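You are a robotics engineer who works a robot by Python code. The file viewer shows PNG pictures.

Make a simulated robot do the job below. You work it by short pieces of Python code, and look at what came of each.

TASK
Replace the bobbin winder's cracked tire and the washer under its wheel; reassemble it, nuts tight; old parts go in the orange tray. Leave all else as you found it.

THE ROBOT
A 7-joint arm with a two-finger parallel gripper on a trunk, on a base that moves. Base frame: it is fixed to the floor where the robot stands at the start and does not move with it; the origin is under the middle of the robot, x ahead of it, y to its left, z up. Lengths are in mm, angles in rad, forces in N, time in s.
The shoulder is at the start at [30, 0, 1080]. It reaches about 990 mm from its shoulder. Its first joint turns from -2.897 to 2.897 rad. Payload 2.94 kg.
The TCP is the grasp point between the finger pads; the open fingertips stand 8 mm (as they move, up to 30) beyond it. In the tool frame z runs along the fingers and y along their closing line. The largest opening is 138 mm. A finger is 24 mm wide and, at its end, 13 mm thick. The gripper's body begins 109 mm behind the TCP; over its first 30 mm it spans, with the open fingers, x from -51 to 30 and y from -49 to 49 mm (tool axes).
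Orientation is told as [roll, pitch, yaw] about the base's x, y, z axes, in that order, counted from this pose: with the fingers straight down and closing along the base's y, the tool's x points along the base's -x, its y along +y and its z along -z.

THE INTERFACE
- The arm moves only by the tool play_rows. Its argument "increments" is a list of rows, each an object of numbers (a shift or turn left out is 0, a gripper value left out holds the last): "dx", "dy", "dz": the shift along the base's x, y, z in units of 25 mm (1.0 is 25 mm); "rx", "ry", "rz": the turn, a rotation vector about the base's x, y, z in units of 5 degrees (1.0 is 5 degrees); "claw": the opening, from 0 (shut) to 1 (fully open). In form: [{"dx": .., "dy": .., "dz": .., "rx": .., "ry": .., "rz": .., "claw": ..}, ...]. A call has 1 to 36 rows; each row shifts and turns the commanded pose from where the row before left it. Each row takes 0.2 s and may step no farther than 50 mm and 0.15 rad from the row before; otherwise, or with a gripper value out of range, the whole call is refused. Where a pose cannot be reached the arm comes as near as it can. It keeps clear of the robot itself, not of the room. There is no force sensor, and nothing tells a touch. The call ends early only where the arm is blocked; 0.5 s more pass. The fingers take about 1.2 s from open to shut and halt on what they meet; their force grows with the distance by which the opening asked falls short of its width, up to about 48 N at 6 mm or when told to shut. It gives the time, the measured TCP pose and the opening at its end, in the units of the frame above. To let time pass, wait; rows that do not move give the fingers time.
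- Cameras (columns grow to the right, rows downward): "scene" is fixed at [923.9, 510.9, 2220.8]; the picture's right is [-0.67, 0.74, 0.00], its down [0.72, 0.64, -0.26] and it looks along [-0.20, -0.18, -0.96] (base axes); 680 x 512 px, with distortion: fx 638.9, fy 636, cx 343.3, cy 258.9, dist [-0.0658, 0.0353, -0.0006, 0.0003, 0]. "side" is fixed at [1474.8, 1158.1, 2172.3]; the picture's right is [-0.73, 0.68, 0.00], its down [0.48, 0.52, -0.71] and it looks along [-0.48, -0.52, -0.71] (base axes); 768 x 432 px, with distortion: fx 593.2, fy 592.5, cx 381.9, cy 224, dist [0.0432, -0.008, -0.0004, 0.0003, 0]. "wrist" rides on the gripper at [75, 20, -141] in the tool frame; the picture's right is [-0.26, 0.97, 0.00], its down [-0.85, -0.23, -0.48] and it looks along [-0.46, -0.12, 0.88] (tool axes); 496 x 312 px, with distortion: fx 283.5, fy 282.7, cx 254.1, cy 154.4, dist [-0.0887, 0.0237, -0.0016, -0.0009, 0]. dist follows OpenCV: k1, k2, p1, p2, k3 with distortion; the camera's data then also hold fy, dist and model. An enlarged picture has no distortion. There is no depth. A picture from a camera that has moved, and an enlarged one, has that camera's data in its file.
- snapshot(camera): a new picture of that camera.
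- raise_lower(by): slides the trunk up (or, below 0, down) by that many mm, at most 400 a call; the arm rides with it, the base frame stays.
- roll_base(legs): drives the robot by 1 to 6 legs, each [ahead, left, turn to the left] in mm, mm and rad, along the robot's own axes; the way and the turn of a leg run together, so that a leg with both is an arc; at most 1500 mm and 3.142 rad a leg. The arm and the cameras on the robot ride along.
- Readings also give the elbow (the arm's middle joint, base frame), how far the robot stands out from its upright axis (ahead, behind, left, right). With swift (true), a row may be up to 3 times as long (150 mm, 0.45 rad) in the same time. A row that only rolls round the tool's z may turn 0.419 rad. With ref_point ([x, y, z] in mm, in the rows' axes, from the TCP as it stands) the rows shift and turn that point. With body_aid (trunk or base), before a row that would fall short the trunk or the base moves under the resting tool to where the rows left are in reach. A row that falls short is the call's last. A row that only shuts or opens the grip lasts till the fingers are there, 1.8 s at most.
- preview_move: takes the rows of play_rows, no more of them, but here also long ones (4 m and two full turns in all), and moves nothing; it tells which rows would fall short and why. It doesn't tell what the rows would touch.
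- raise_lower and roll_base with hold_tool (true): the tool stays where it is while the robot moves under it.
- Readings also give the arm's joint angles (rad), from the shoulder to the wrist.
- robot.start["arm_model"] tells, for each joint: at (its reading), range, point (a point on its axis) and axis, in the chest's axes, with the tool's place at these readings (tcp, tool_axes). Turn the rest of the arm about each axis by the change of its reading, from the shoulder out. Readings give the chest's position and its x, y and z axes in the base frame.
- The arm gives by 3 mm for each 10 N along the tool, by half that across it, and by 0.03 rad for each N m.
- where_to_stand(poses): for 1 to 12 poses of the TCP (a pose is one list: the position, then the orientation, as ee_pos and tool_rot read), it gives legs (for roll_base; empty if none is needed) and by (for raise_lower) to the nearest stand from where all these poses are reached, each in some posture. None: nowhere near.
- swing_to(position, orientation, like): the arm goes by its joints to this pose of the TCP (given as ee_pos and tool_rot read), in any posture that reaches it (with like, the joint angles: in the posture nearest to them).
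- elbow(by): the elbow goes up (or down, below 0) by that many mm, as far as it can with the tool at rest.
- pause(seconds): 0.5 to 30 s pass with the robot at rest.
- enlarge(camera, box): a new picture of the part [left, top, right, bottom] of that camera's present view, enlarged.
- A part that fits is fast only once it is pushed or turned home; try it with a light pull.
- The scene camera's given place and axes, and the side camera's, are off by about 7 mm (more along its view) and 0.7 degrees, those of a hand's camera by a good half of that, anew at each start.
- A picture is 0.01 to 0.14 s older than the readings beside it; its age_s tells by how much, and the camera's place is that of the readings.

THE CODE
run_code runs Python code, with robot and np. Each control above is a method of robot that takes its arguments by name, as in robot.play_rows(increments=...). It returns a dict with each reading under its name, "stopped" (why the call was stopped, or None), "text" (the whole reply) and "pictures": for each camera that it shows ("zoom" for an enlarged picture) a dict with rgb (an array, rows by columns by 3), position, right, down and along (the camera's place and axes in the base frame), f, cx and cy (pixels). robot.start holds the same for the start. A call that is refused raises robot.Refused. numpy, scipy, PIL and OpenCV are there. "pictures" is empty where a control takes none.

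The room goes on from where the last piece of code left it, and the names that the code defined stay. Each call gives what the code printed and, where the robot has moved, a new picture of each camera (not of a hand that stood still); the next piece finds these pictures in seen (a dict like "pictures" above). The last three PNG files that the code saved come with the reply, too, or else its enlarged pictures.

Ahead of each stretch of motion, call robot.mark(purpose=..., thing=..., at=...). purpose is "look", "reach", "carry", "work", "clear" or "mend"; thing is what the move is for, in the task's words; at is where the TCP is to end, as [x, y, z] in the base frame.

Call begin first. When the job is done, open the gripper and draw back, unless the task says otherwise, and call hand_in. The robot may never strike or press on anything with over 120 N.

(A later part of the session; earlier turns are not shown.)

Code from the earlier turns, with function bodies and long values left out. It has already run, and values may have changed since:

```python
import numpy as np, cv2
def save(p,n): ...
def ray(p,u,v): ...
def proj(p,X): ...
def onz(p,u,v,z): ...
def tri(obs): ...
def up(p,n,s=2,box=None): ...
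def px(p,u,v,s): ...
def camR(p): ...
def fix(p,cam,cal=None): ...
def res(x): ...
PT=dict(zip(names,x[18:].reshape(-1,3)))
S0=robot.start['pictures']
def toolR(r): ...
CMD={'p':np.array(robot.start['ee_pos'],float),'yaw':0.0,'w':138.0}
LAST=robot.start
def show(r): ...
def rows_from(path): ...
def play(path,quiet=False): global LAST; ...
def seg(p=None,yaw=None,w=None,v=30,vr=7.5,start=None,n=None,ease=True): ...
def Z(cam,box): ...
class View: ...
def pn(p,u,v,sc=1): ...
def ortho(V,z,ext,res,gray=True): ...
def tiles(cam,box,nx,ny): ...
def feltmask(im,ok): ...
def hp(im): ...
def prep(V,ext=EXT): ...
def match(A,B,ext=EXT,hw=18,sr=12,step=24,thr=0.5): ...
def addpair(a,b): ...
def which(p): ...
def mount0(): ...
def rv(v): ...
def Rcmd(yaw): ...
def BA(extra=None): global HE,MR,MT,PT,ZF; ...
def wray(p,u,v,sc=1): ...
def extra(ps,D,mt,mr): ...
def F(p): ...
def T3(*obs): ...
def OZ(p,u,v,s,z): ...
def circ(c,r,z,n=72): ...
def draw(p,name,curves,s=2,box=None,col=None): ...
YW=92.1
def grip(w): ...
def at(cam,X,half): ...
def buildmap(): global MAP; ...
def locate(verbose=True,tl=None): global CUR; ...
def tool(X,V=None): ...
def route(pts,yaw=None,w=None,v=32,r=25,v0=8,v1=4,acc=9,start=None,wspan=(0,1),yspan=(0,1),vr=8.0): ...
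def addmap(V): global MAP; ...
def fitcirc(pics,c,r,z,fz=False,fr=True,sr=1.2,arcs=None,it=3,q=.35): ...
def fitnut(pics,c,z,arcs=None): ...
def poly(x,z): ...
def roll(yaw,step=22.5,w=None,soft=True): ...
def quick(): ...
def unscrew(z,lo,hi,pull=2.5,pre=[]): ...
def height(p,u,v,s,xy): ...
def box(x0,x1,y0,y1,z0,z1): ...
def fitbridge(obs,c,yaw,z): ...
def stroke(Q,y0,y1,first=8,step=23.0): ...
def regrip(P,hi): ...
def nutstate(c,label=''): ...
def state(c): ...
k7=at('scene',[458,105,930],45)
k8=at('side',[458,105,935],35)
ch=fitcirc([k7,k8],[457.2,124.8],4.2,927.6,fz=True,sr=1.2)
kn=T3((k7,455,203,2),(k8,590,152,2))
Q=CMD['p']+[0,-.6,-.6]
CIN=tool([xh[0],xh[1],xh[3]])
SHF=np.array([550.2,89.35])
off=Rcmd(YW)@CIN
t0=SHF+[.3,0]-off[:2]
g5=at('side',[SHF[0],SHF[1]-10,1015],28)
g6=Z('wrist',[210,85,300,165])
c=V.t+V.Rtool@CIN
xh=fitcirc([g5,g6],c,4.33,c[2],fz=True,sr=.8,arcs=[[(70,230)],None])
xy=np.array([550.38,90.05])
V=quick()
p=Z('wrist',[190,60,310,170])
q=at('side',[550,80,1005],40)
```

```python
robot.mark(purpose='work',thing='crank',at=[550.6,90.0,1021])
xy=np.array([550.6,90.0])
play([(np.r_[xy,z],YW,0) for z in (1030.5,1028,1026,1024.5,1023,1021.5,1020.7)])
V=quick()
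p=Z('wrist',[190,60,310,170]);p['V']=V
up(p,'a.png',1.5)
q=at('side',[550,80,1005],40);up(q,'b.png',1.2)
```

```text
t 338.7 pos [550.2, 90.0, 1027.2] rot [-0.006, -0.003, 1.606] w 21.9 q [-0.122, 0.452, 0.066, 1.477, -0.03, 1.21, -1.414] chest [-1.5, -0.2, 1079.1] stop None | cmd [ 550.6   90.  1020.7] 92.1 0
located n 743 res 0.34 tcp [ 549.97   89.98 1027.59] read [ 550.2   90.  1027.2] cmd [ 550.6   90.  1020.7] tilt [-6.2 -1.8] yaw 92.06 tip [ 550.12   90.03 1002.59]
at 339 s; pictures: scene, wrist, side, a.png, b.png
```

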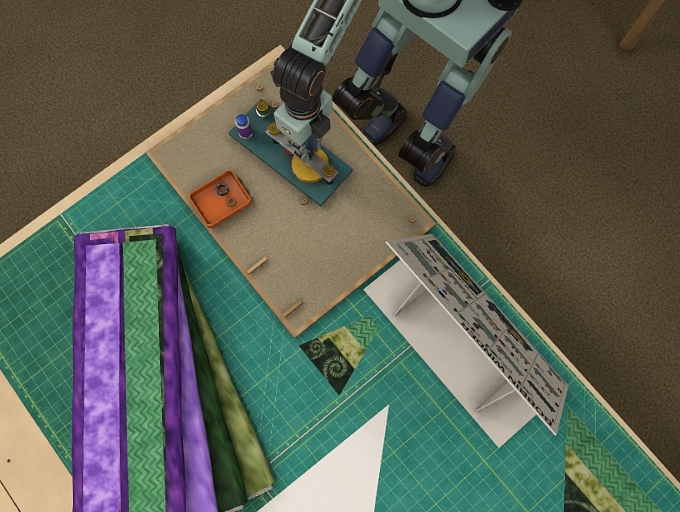

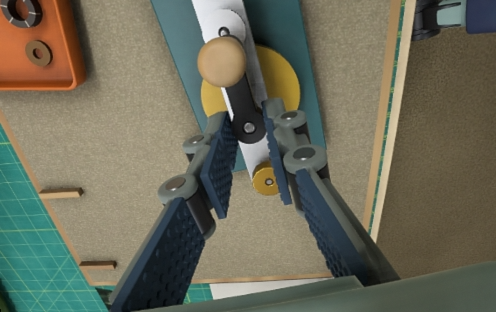

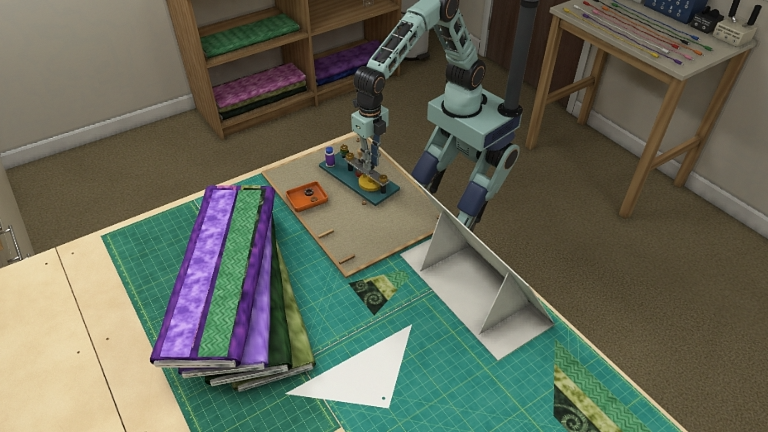

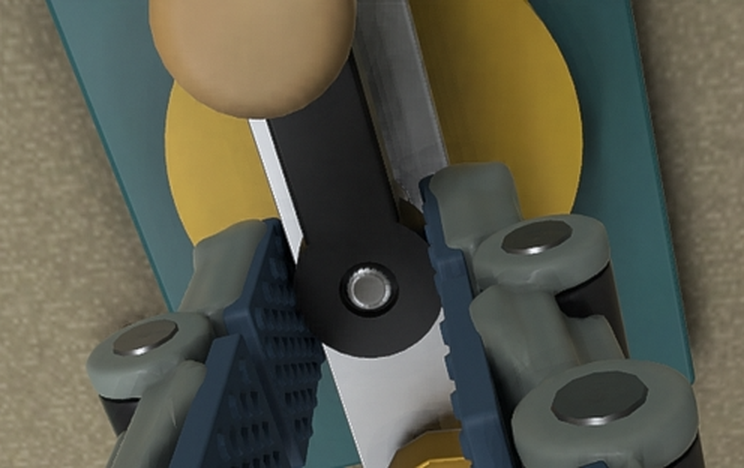

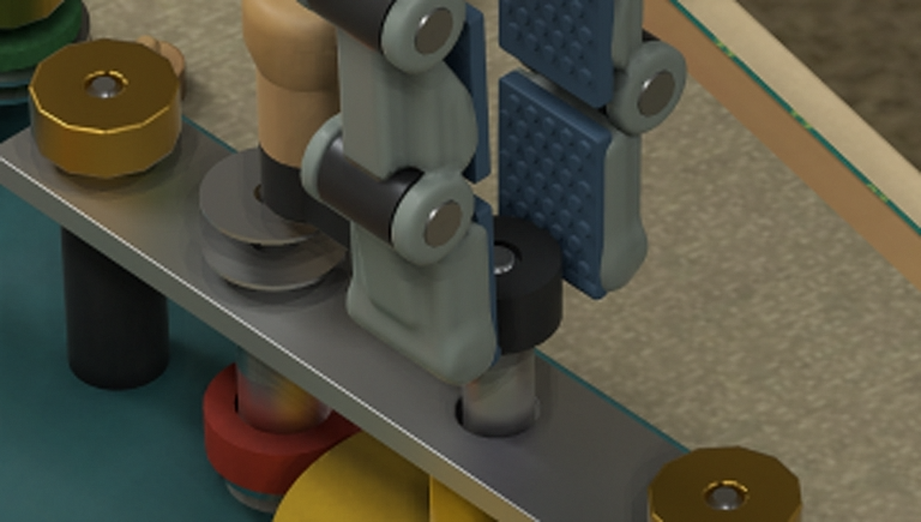

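```python
robot.mark(purpose='work',thing='crank',at=[550.6,90.0,1027.8])
play([(np.r_[xy,z],YW,0) for z in (1023.5,1026,1027.8)])
V=quick()
p=Z('wrist',[190,60,310,170]);p['V']=V
up(p,'a.png',1.5)
q=at('side',[550,80,985],50);up(q,'b.png',1.2)
```

```text
t 339.6 pos [551.1, 89.8, 1027.8] rot [-0.002, -0.003, 1.606] w 21.9 q [-0.122, 0.452, 0.066, 1.471, -0.03, 1.218, -1.414] chest [0.7, -0.6, 1080.0] stop None | cmd [ 550.6   90.  1027.8] 92.1 0
located n 748 res 0.35 tcp [ 550.11   89.89 1028.57] read [ 551.1   89.8 1027.8] cmd [ 550.6   90.  1027.8] tilt [-2.  -1.6] yaw 92.06 tip [ 550.16   89.93 1003.57]
at 340 s; pictures: scene, wrist, side, a.png, b.png
```

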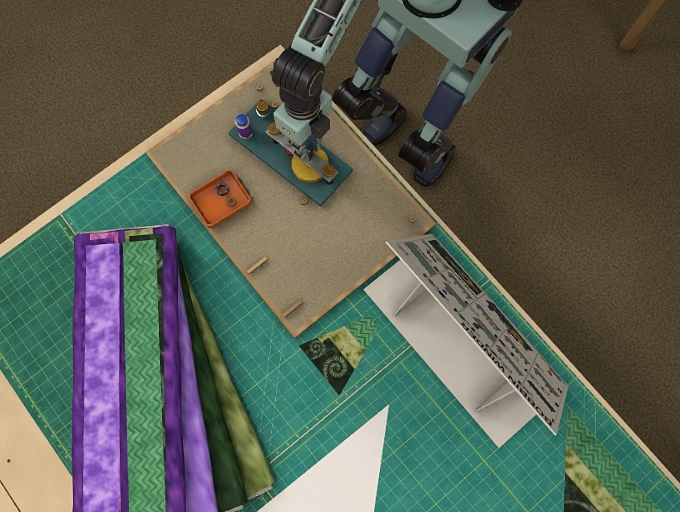

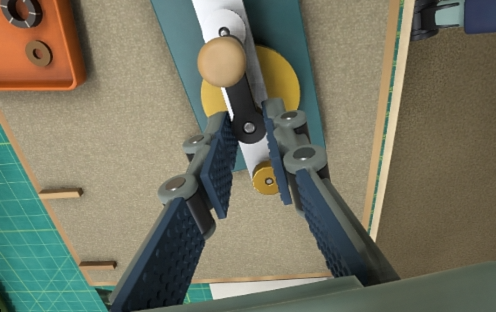

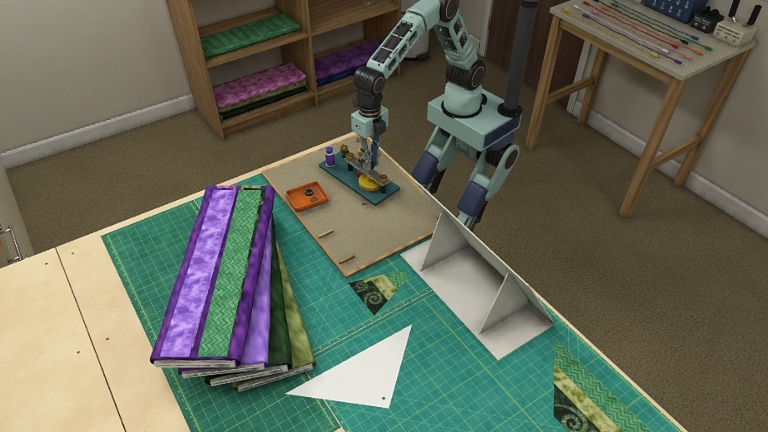

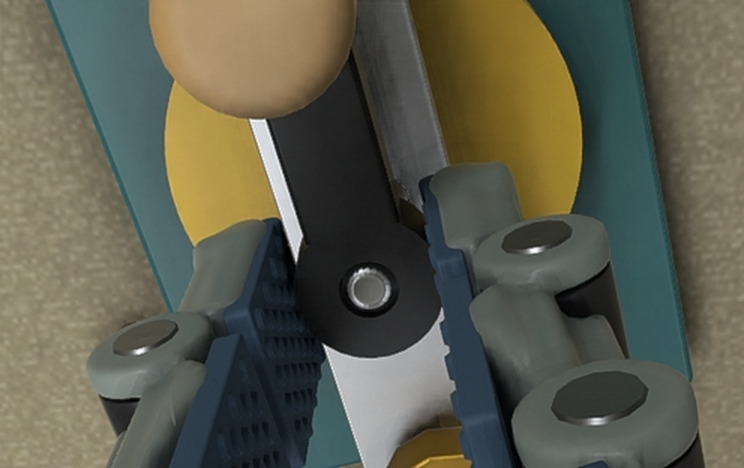

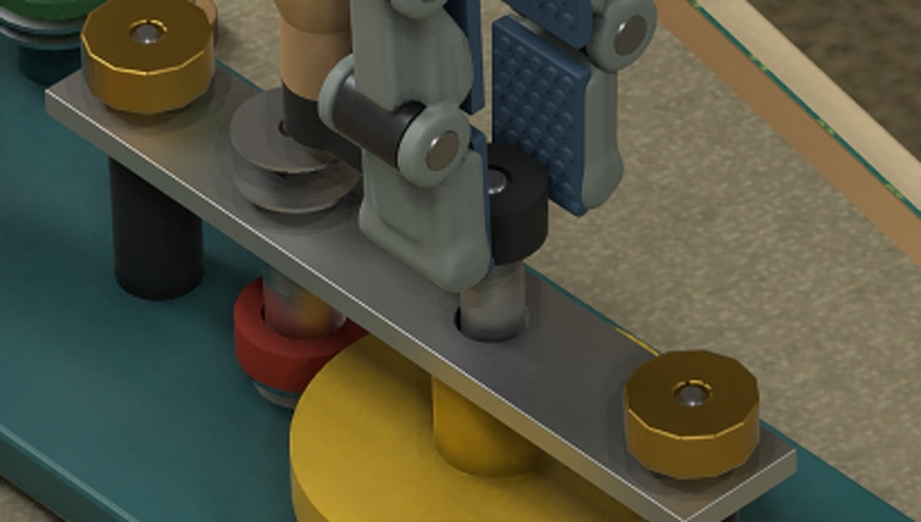

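```python
robot.mark(purpose='work',thing='crank',at=[550.6,90.0,1025.2])
play([(np.r_[xy,z],YW,0) for z in (1026.2,1025.2)])
V=quick()
robot.mark(purpose='clear',thing='crank',at=[450,110,1130])
grip(38)
V=quick()
p=Z('wrist',[190,60,310,170]);p['V']=V
up(p,'a.png',1.5)
q=at('side',[550,80,985],50);up(q,'b.png',1.2)
```

```text
t 340.2 pos [550.6, 89.9, 1028.1] rot [-0.002, -0.003, 1.606] w 21.9 q [-0.122, 0.452, 0.066, 1.473, -0.03, 1.213, -1.414] chest [0.5, -0.6, 1080.2] stop None | cmd [ 550.6   90.  1025.2] 92.1 0
located n 747 res 0.34 tcp [ 550.24   89.92 1027.76] read [ 550.6   89.9 1028.1] cmd [ 550.6   90.  1025.2] tilt [-3.2 -1.7] yaw 92.07 tip [ 550.32   89.96 1002.76]
t 341.0 pos [551.5, 90.3, 1026.6] rot [-0.002, -0.003, 1.606] w 37.7 q [-0.122, 0.454, 0.066, 1.477, -0.03, 1.211, -1.414] chest [0.6, -0.6, 1080.1] stop None | cmd [ 550.6   90.  1025.2] 92.1 38
located n 754 res 0.32 tcp [ 550.23   89.87 1026.65] read [ 551.5   90.3 1026.6] cmd [ 550.6   90.  1025.2] tilt [-3.2 -1.8] yaw 92.07 tip [ 550.31   89.91 1001.65]
at 341 s; pictures: scene, wrist, side, a.png, b.png
```

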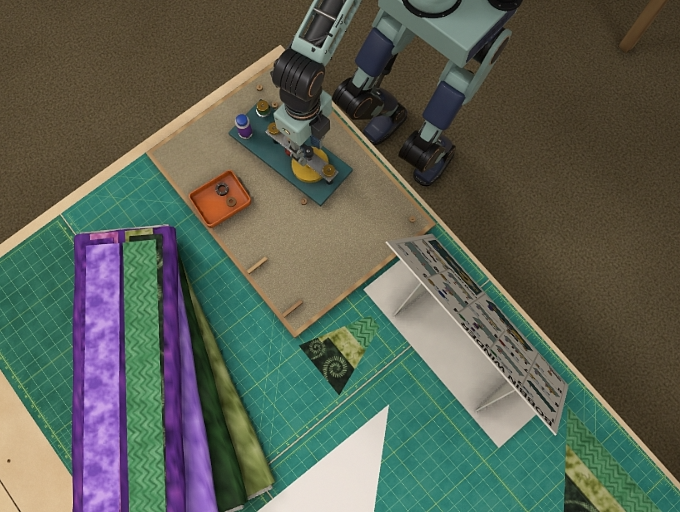

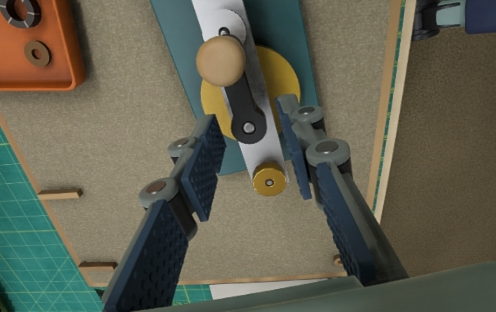

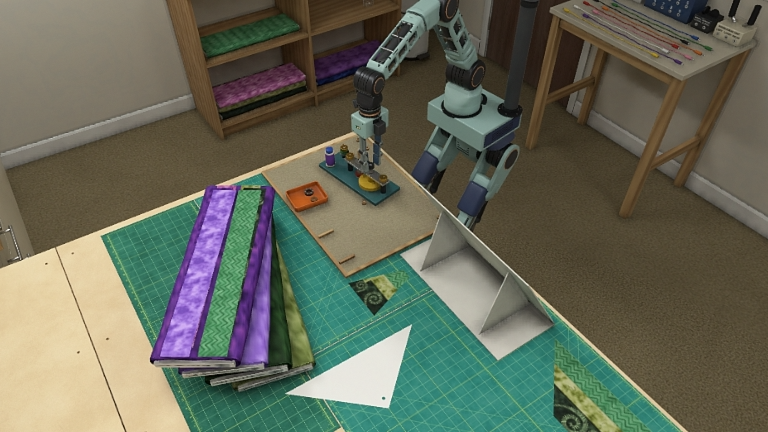

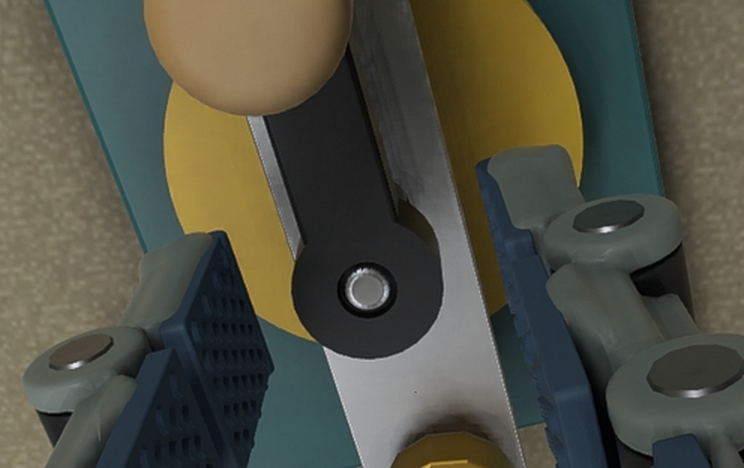

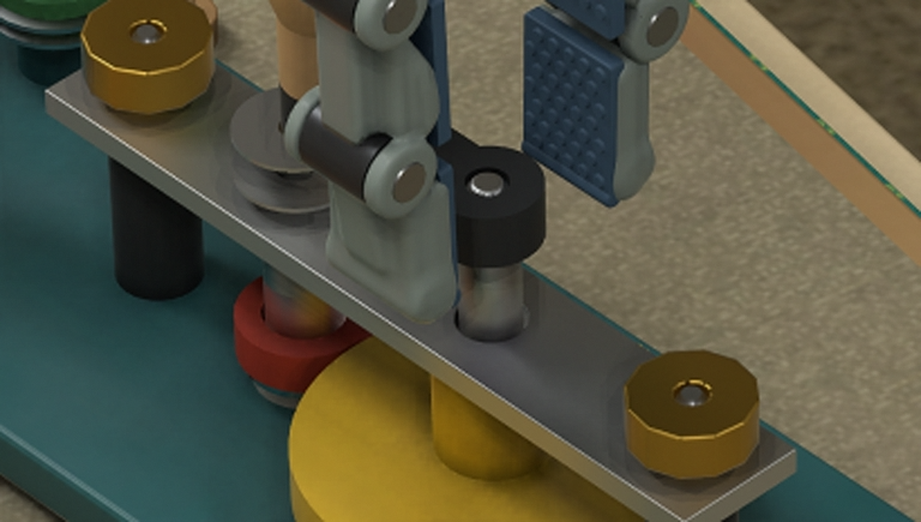

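```python
robot.mark(purpose='clear',thing='crank',at=[470,120,1150])
path=route([[550.6,90,1115],[470,120,1150]],w=90,r=30,wspan=(.35,1))
pv=robot.preview_move(increments=rows_from(path));print(pv['text'][:400])
play(path)
q=at('side',[555,50,970],110);up(q,'a.png',1.4)
q2=at('scene',[600,60,950],170);up(q2,'b.png',1.4)
q3=at('side',[551,62,950],40);up(q3,'c.png',1.2)
```

```text
every row is in reach
t 343.3 pos [470.2, 120.7, 1152.6] rot [-0.003, 0.001, 1.606] w 90.1 q [-0.178, 0.195, 0.11, 1.482, -0.023, 1.461, -1.319] chest [0.7, -0.6, 1080.1] stop None | cmd [ 470.  120. 1150.] 92.1 90.0
at 343 s; pictures: scene, wrist, side, a.png, b.png, c.png
```

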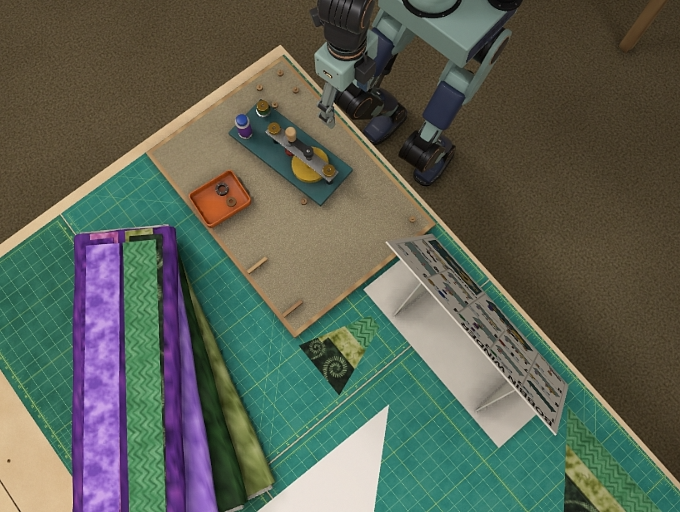

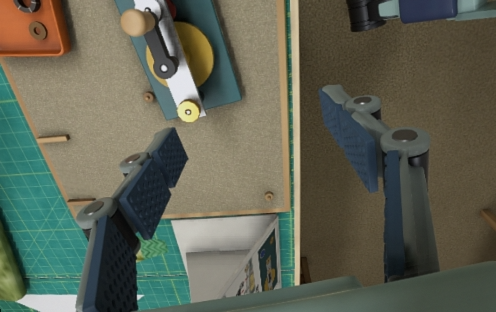

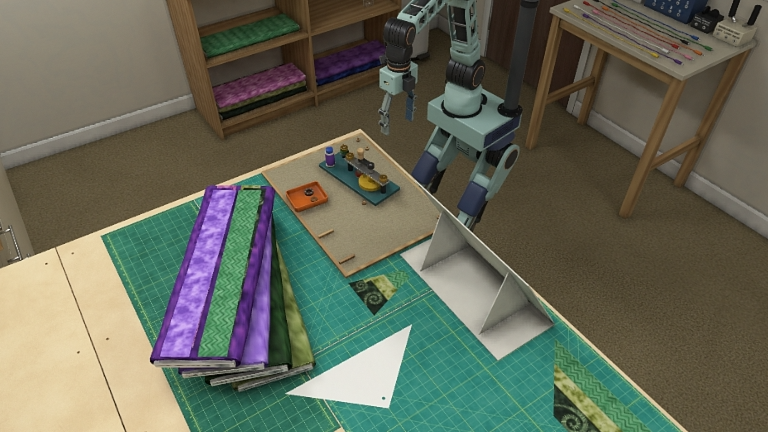

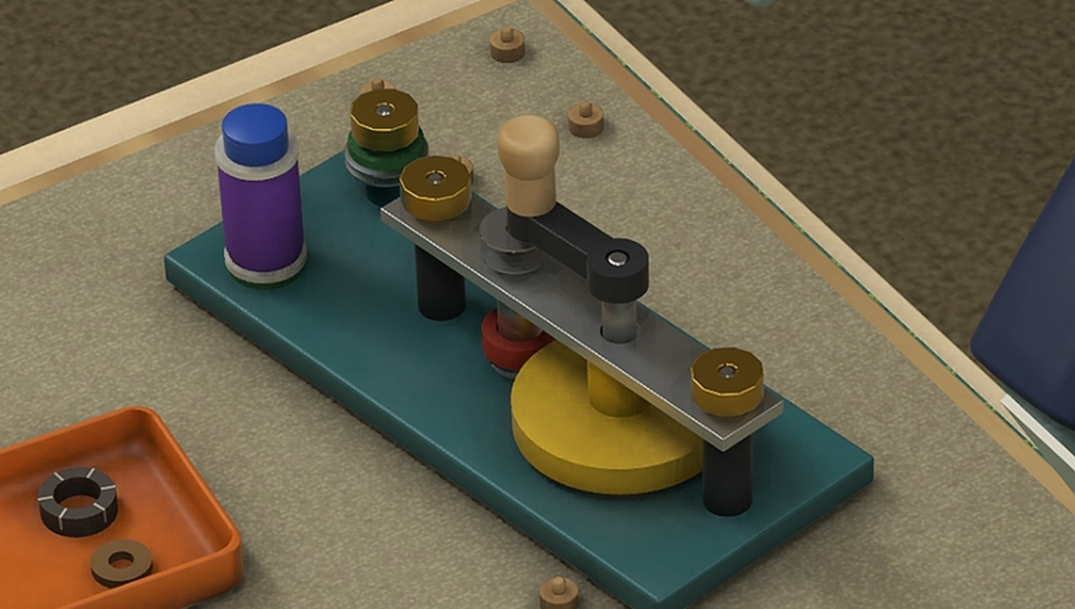

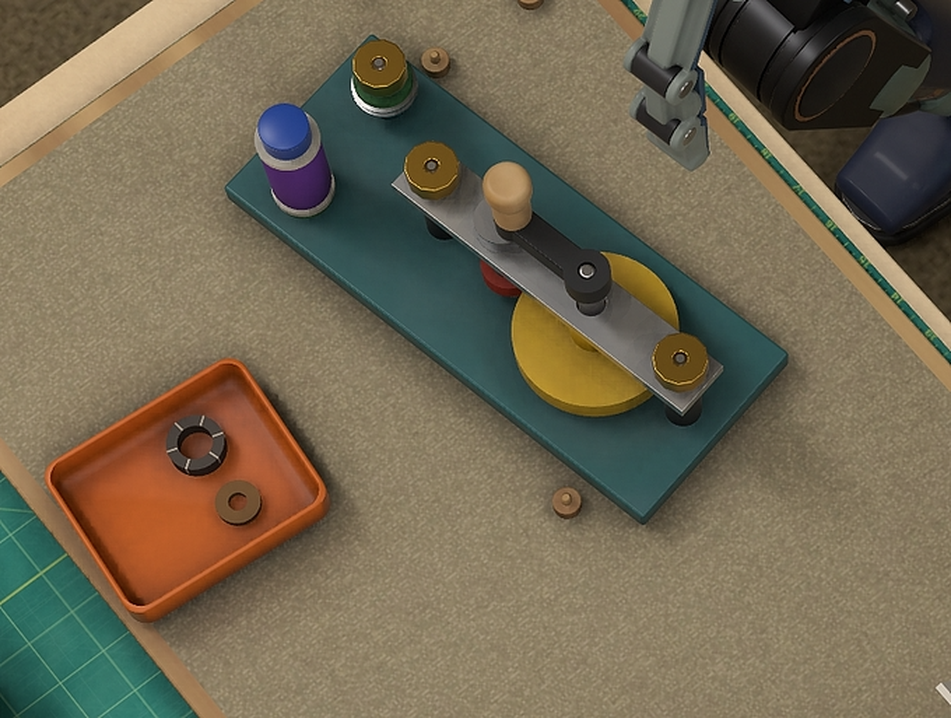

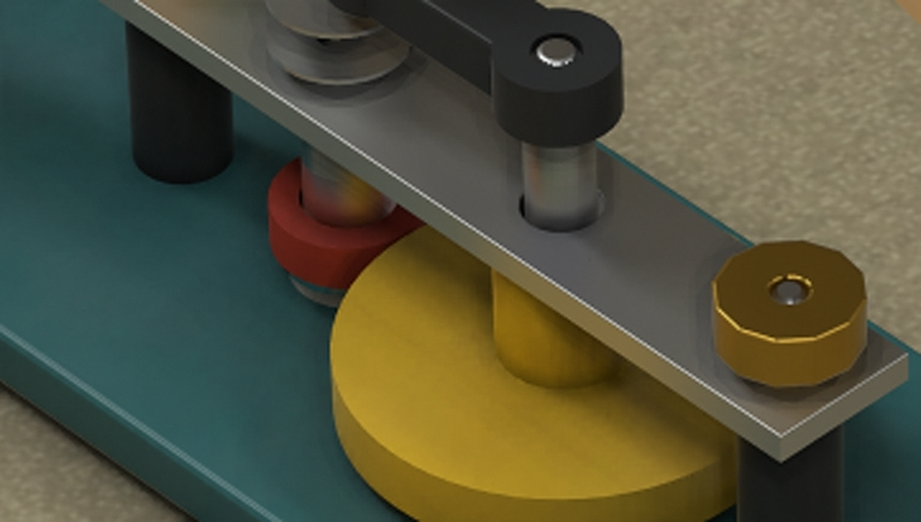

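```python
a=robot.snapshot(camera='scene')['pictures']['scene']['rgb'];b=S0['scene']['rgb']
c=robot.snapshot(camera='side')['pictures']['side']['rgb'];d=S0['side']['rgb']
def df(a,b):
    x=cv2.GaussianBlur(a.astype(np.float32),(0,0),1);y=cv2.GaussianBlur(b.astype(np.float32),(0,0),1)
    x*=np.median(y)/np.median(x)
    return np.clip(np.abs(x-y)*4,0,255).astype(np.uint8)
import cv2
up(np.hstack([b,df(a,b)]),'a.png',1.1)
up(np.vstack([d,df(c,d)]),'b.png',1.1)
up(np.hstack([d[110:290,260:460],c[110:290,260:460]]),'c.png',4)
```

```text
at 343 s; pictures: a.png, b.png, c.png
```

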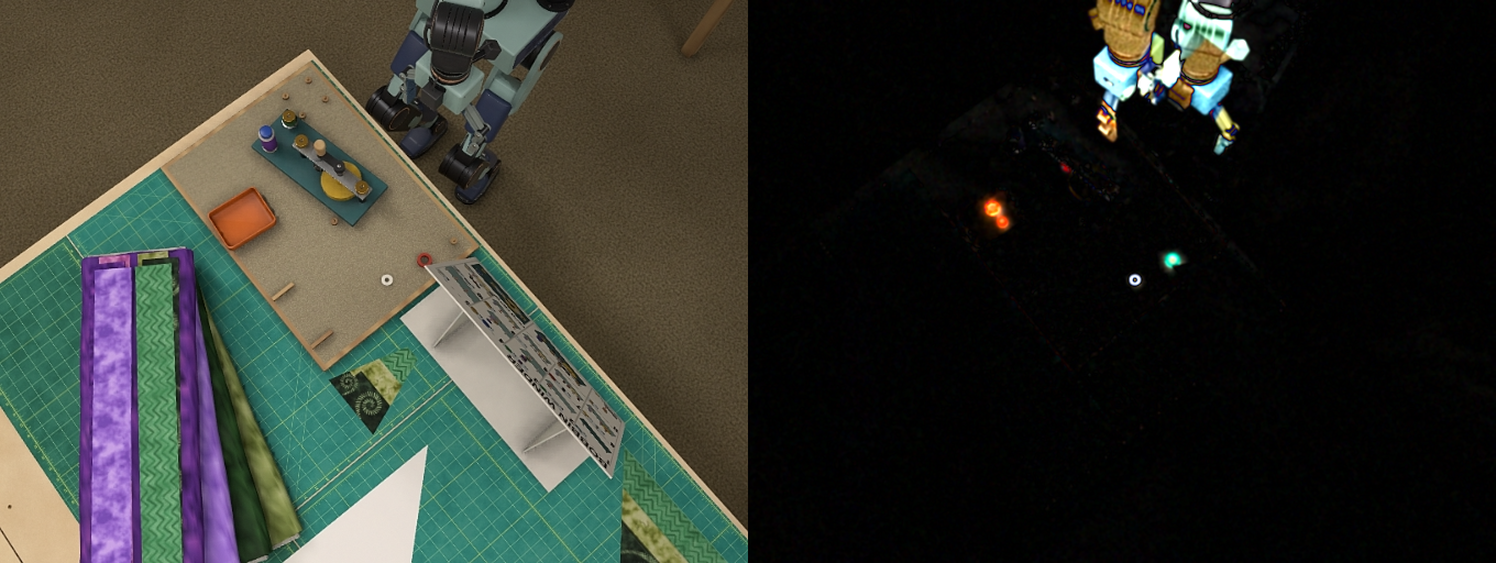

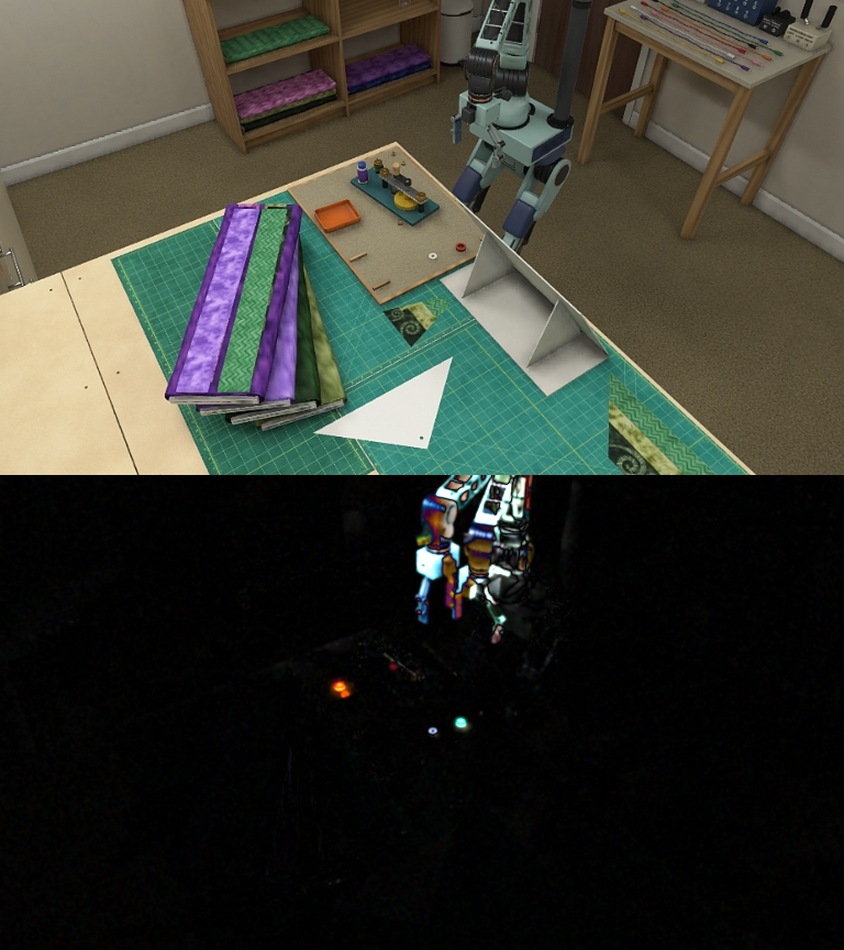

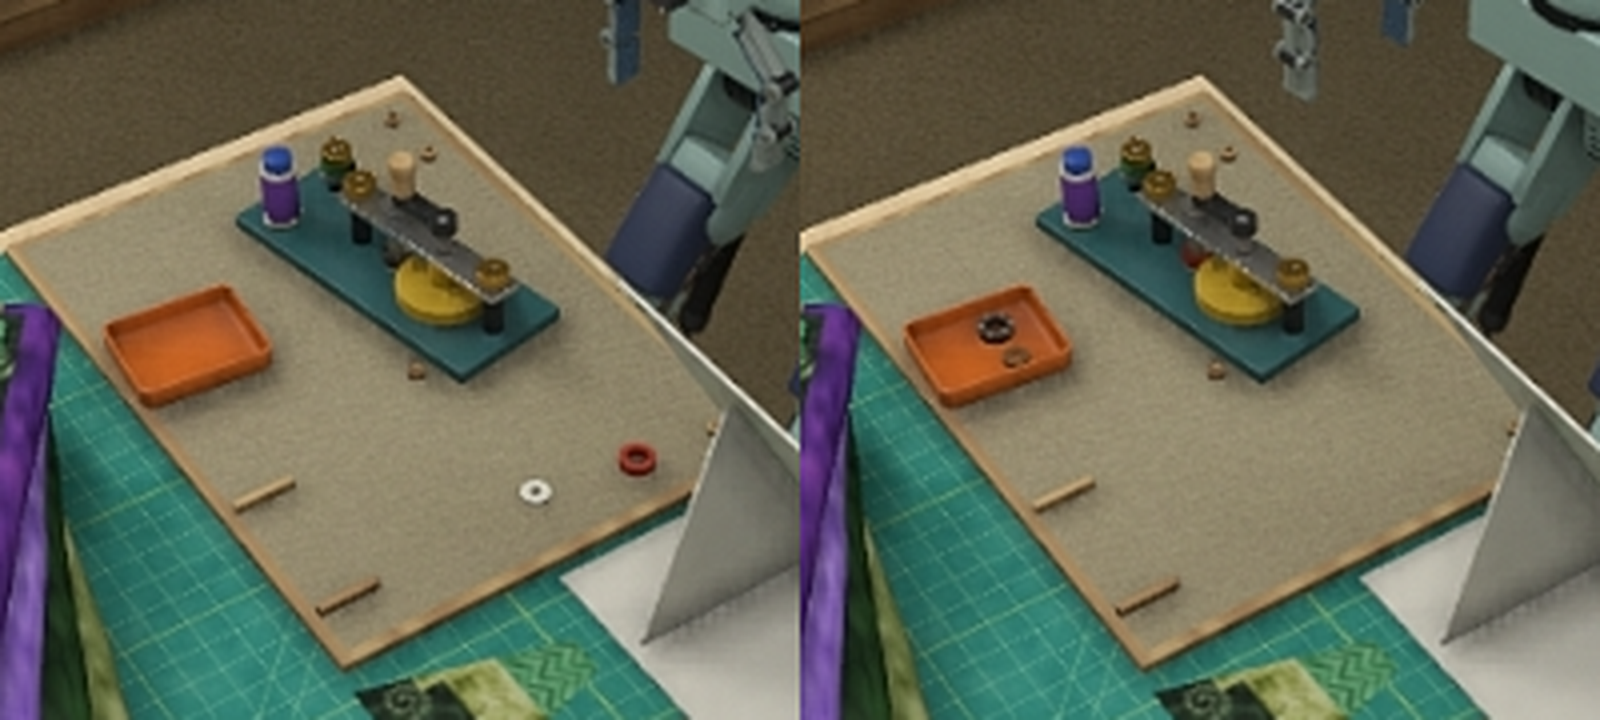

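Request:
hand_in()

```text
Handed in.
```

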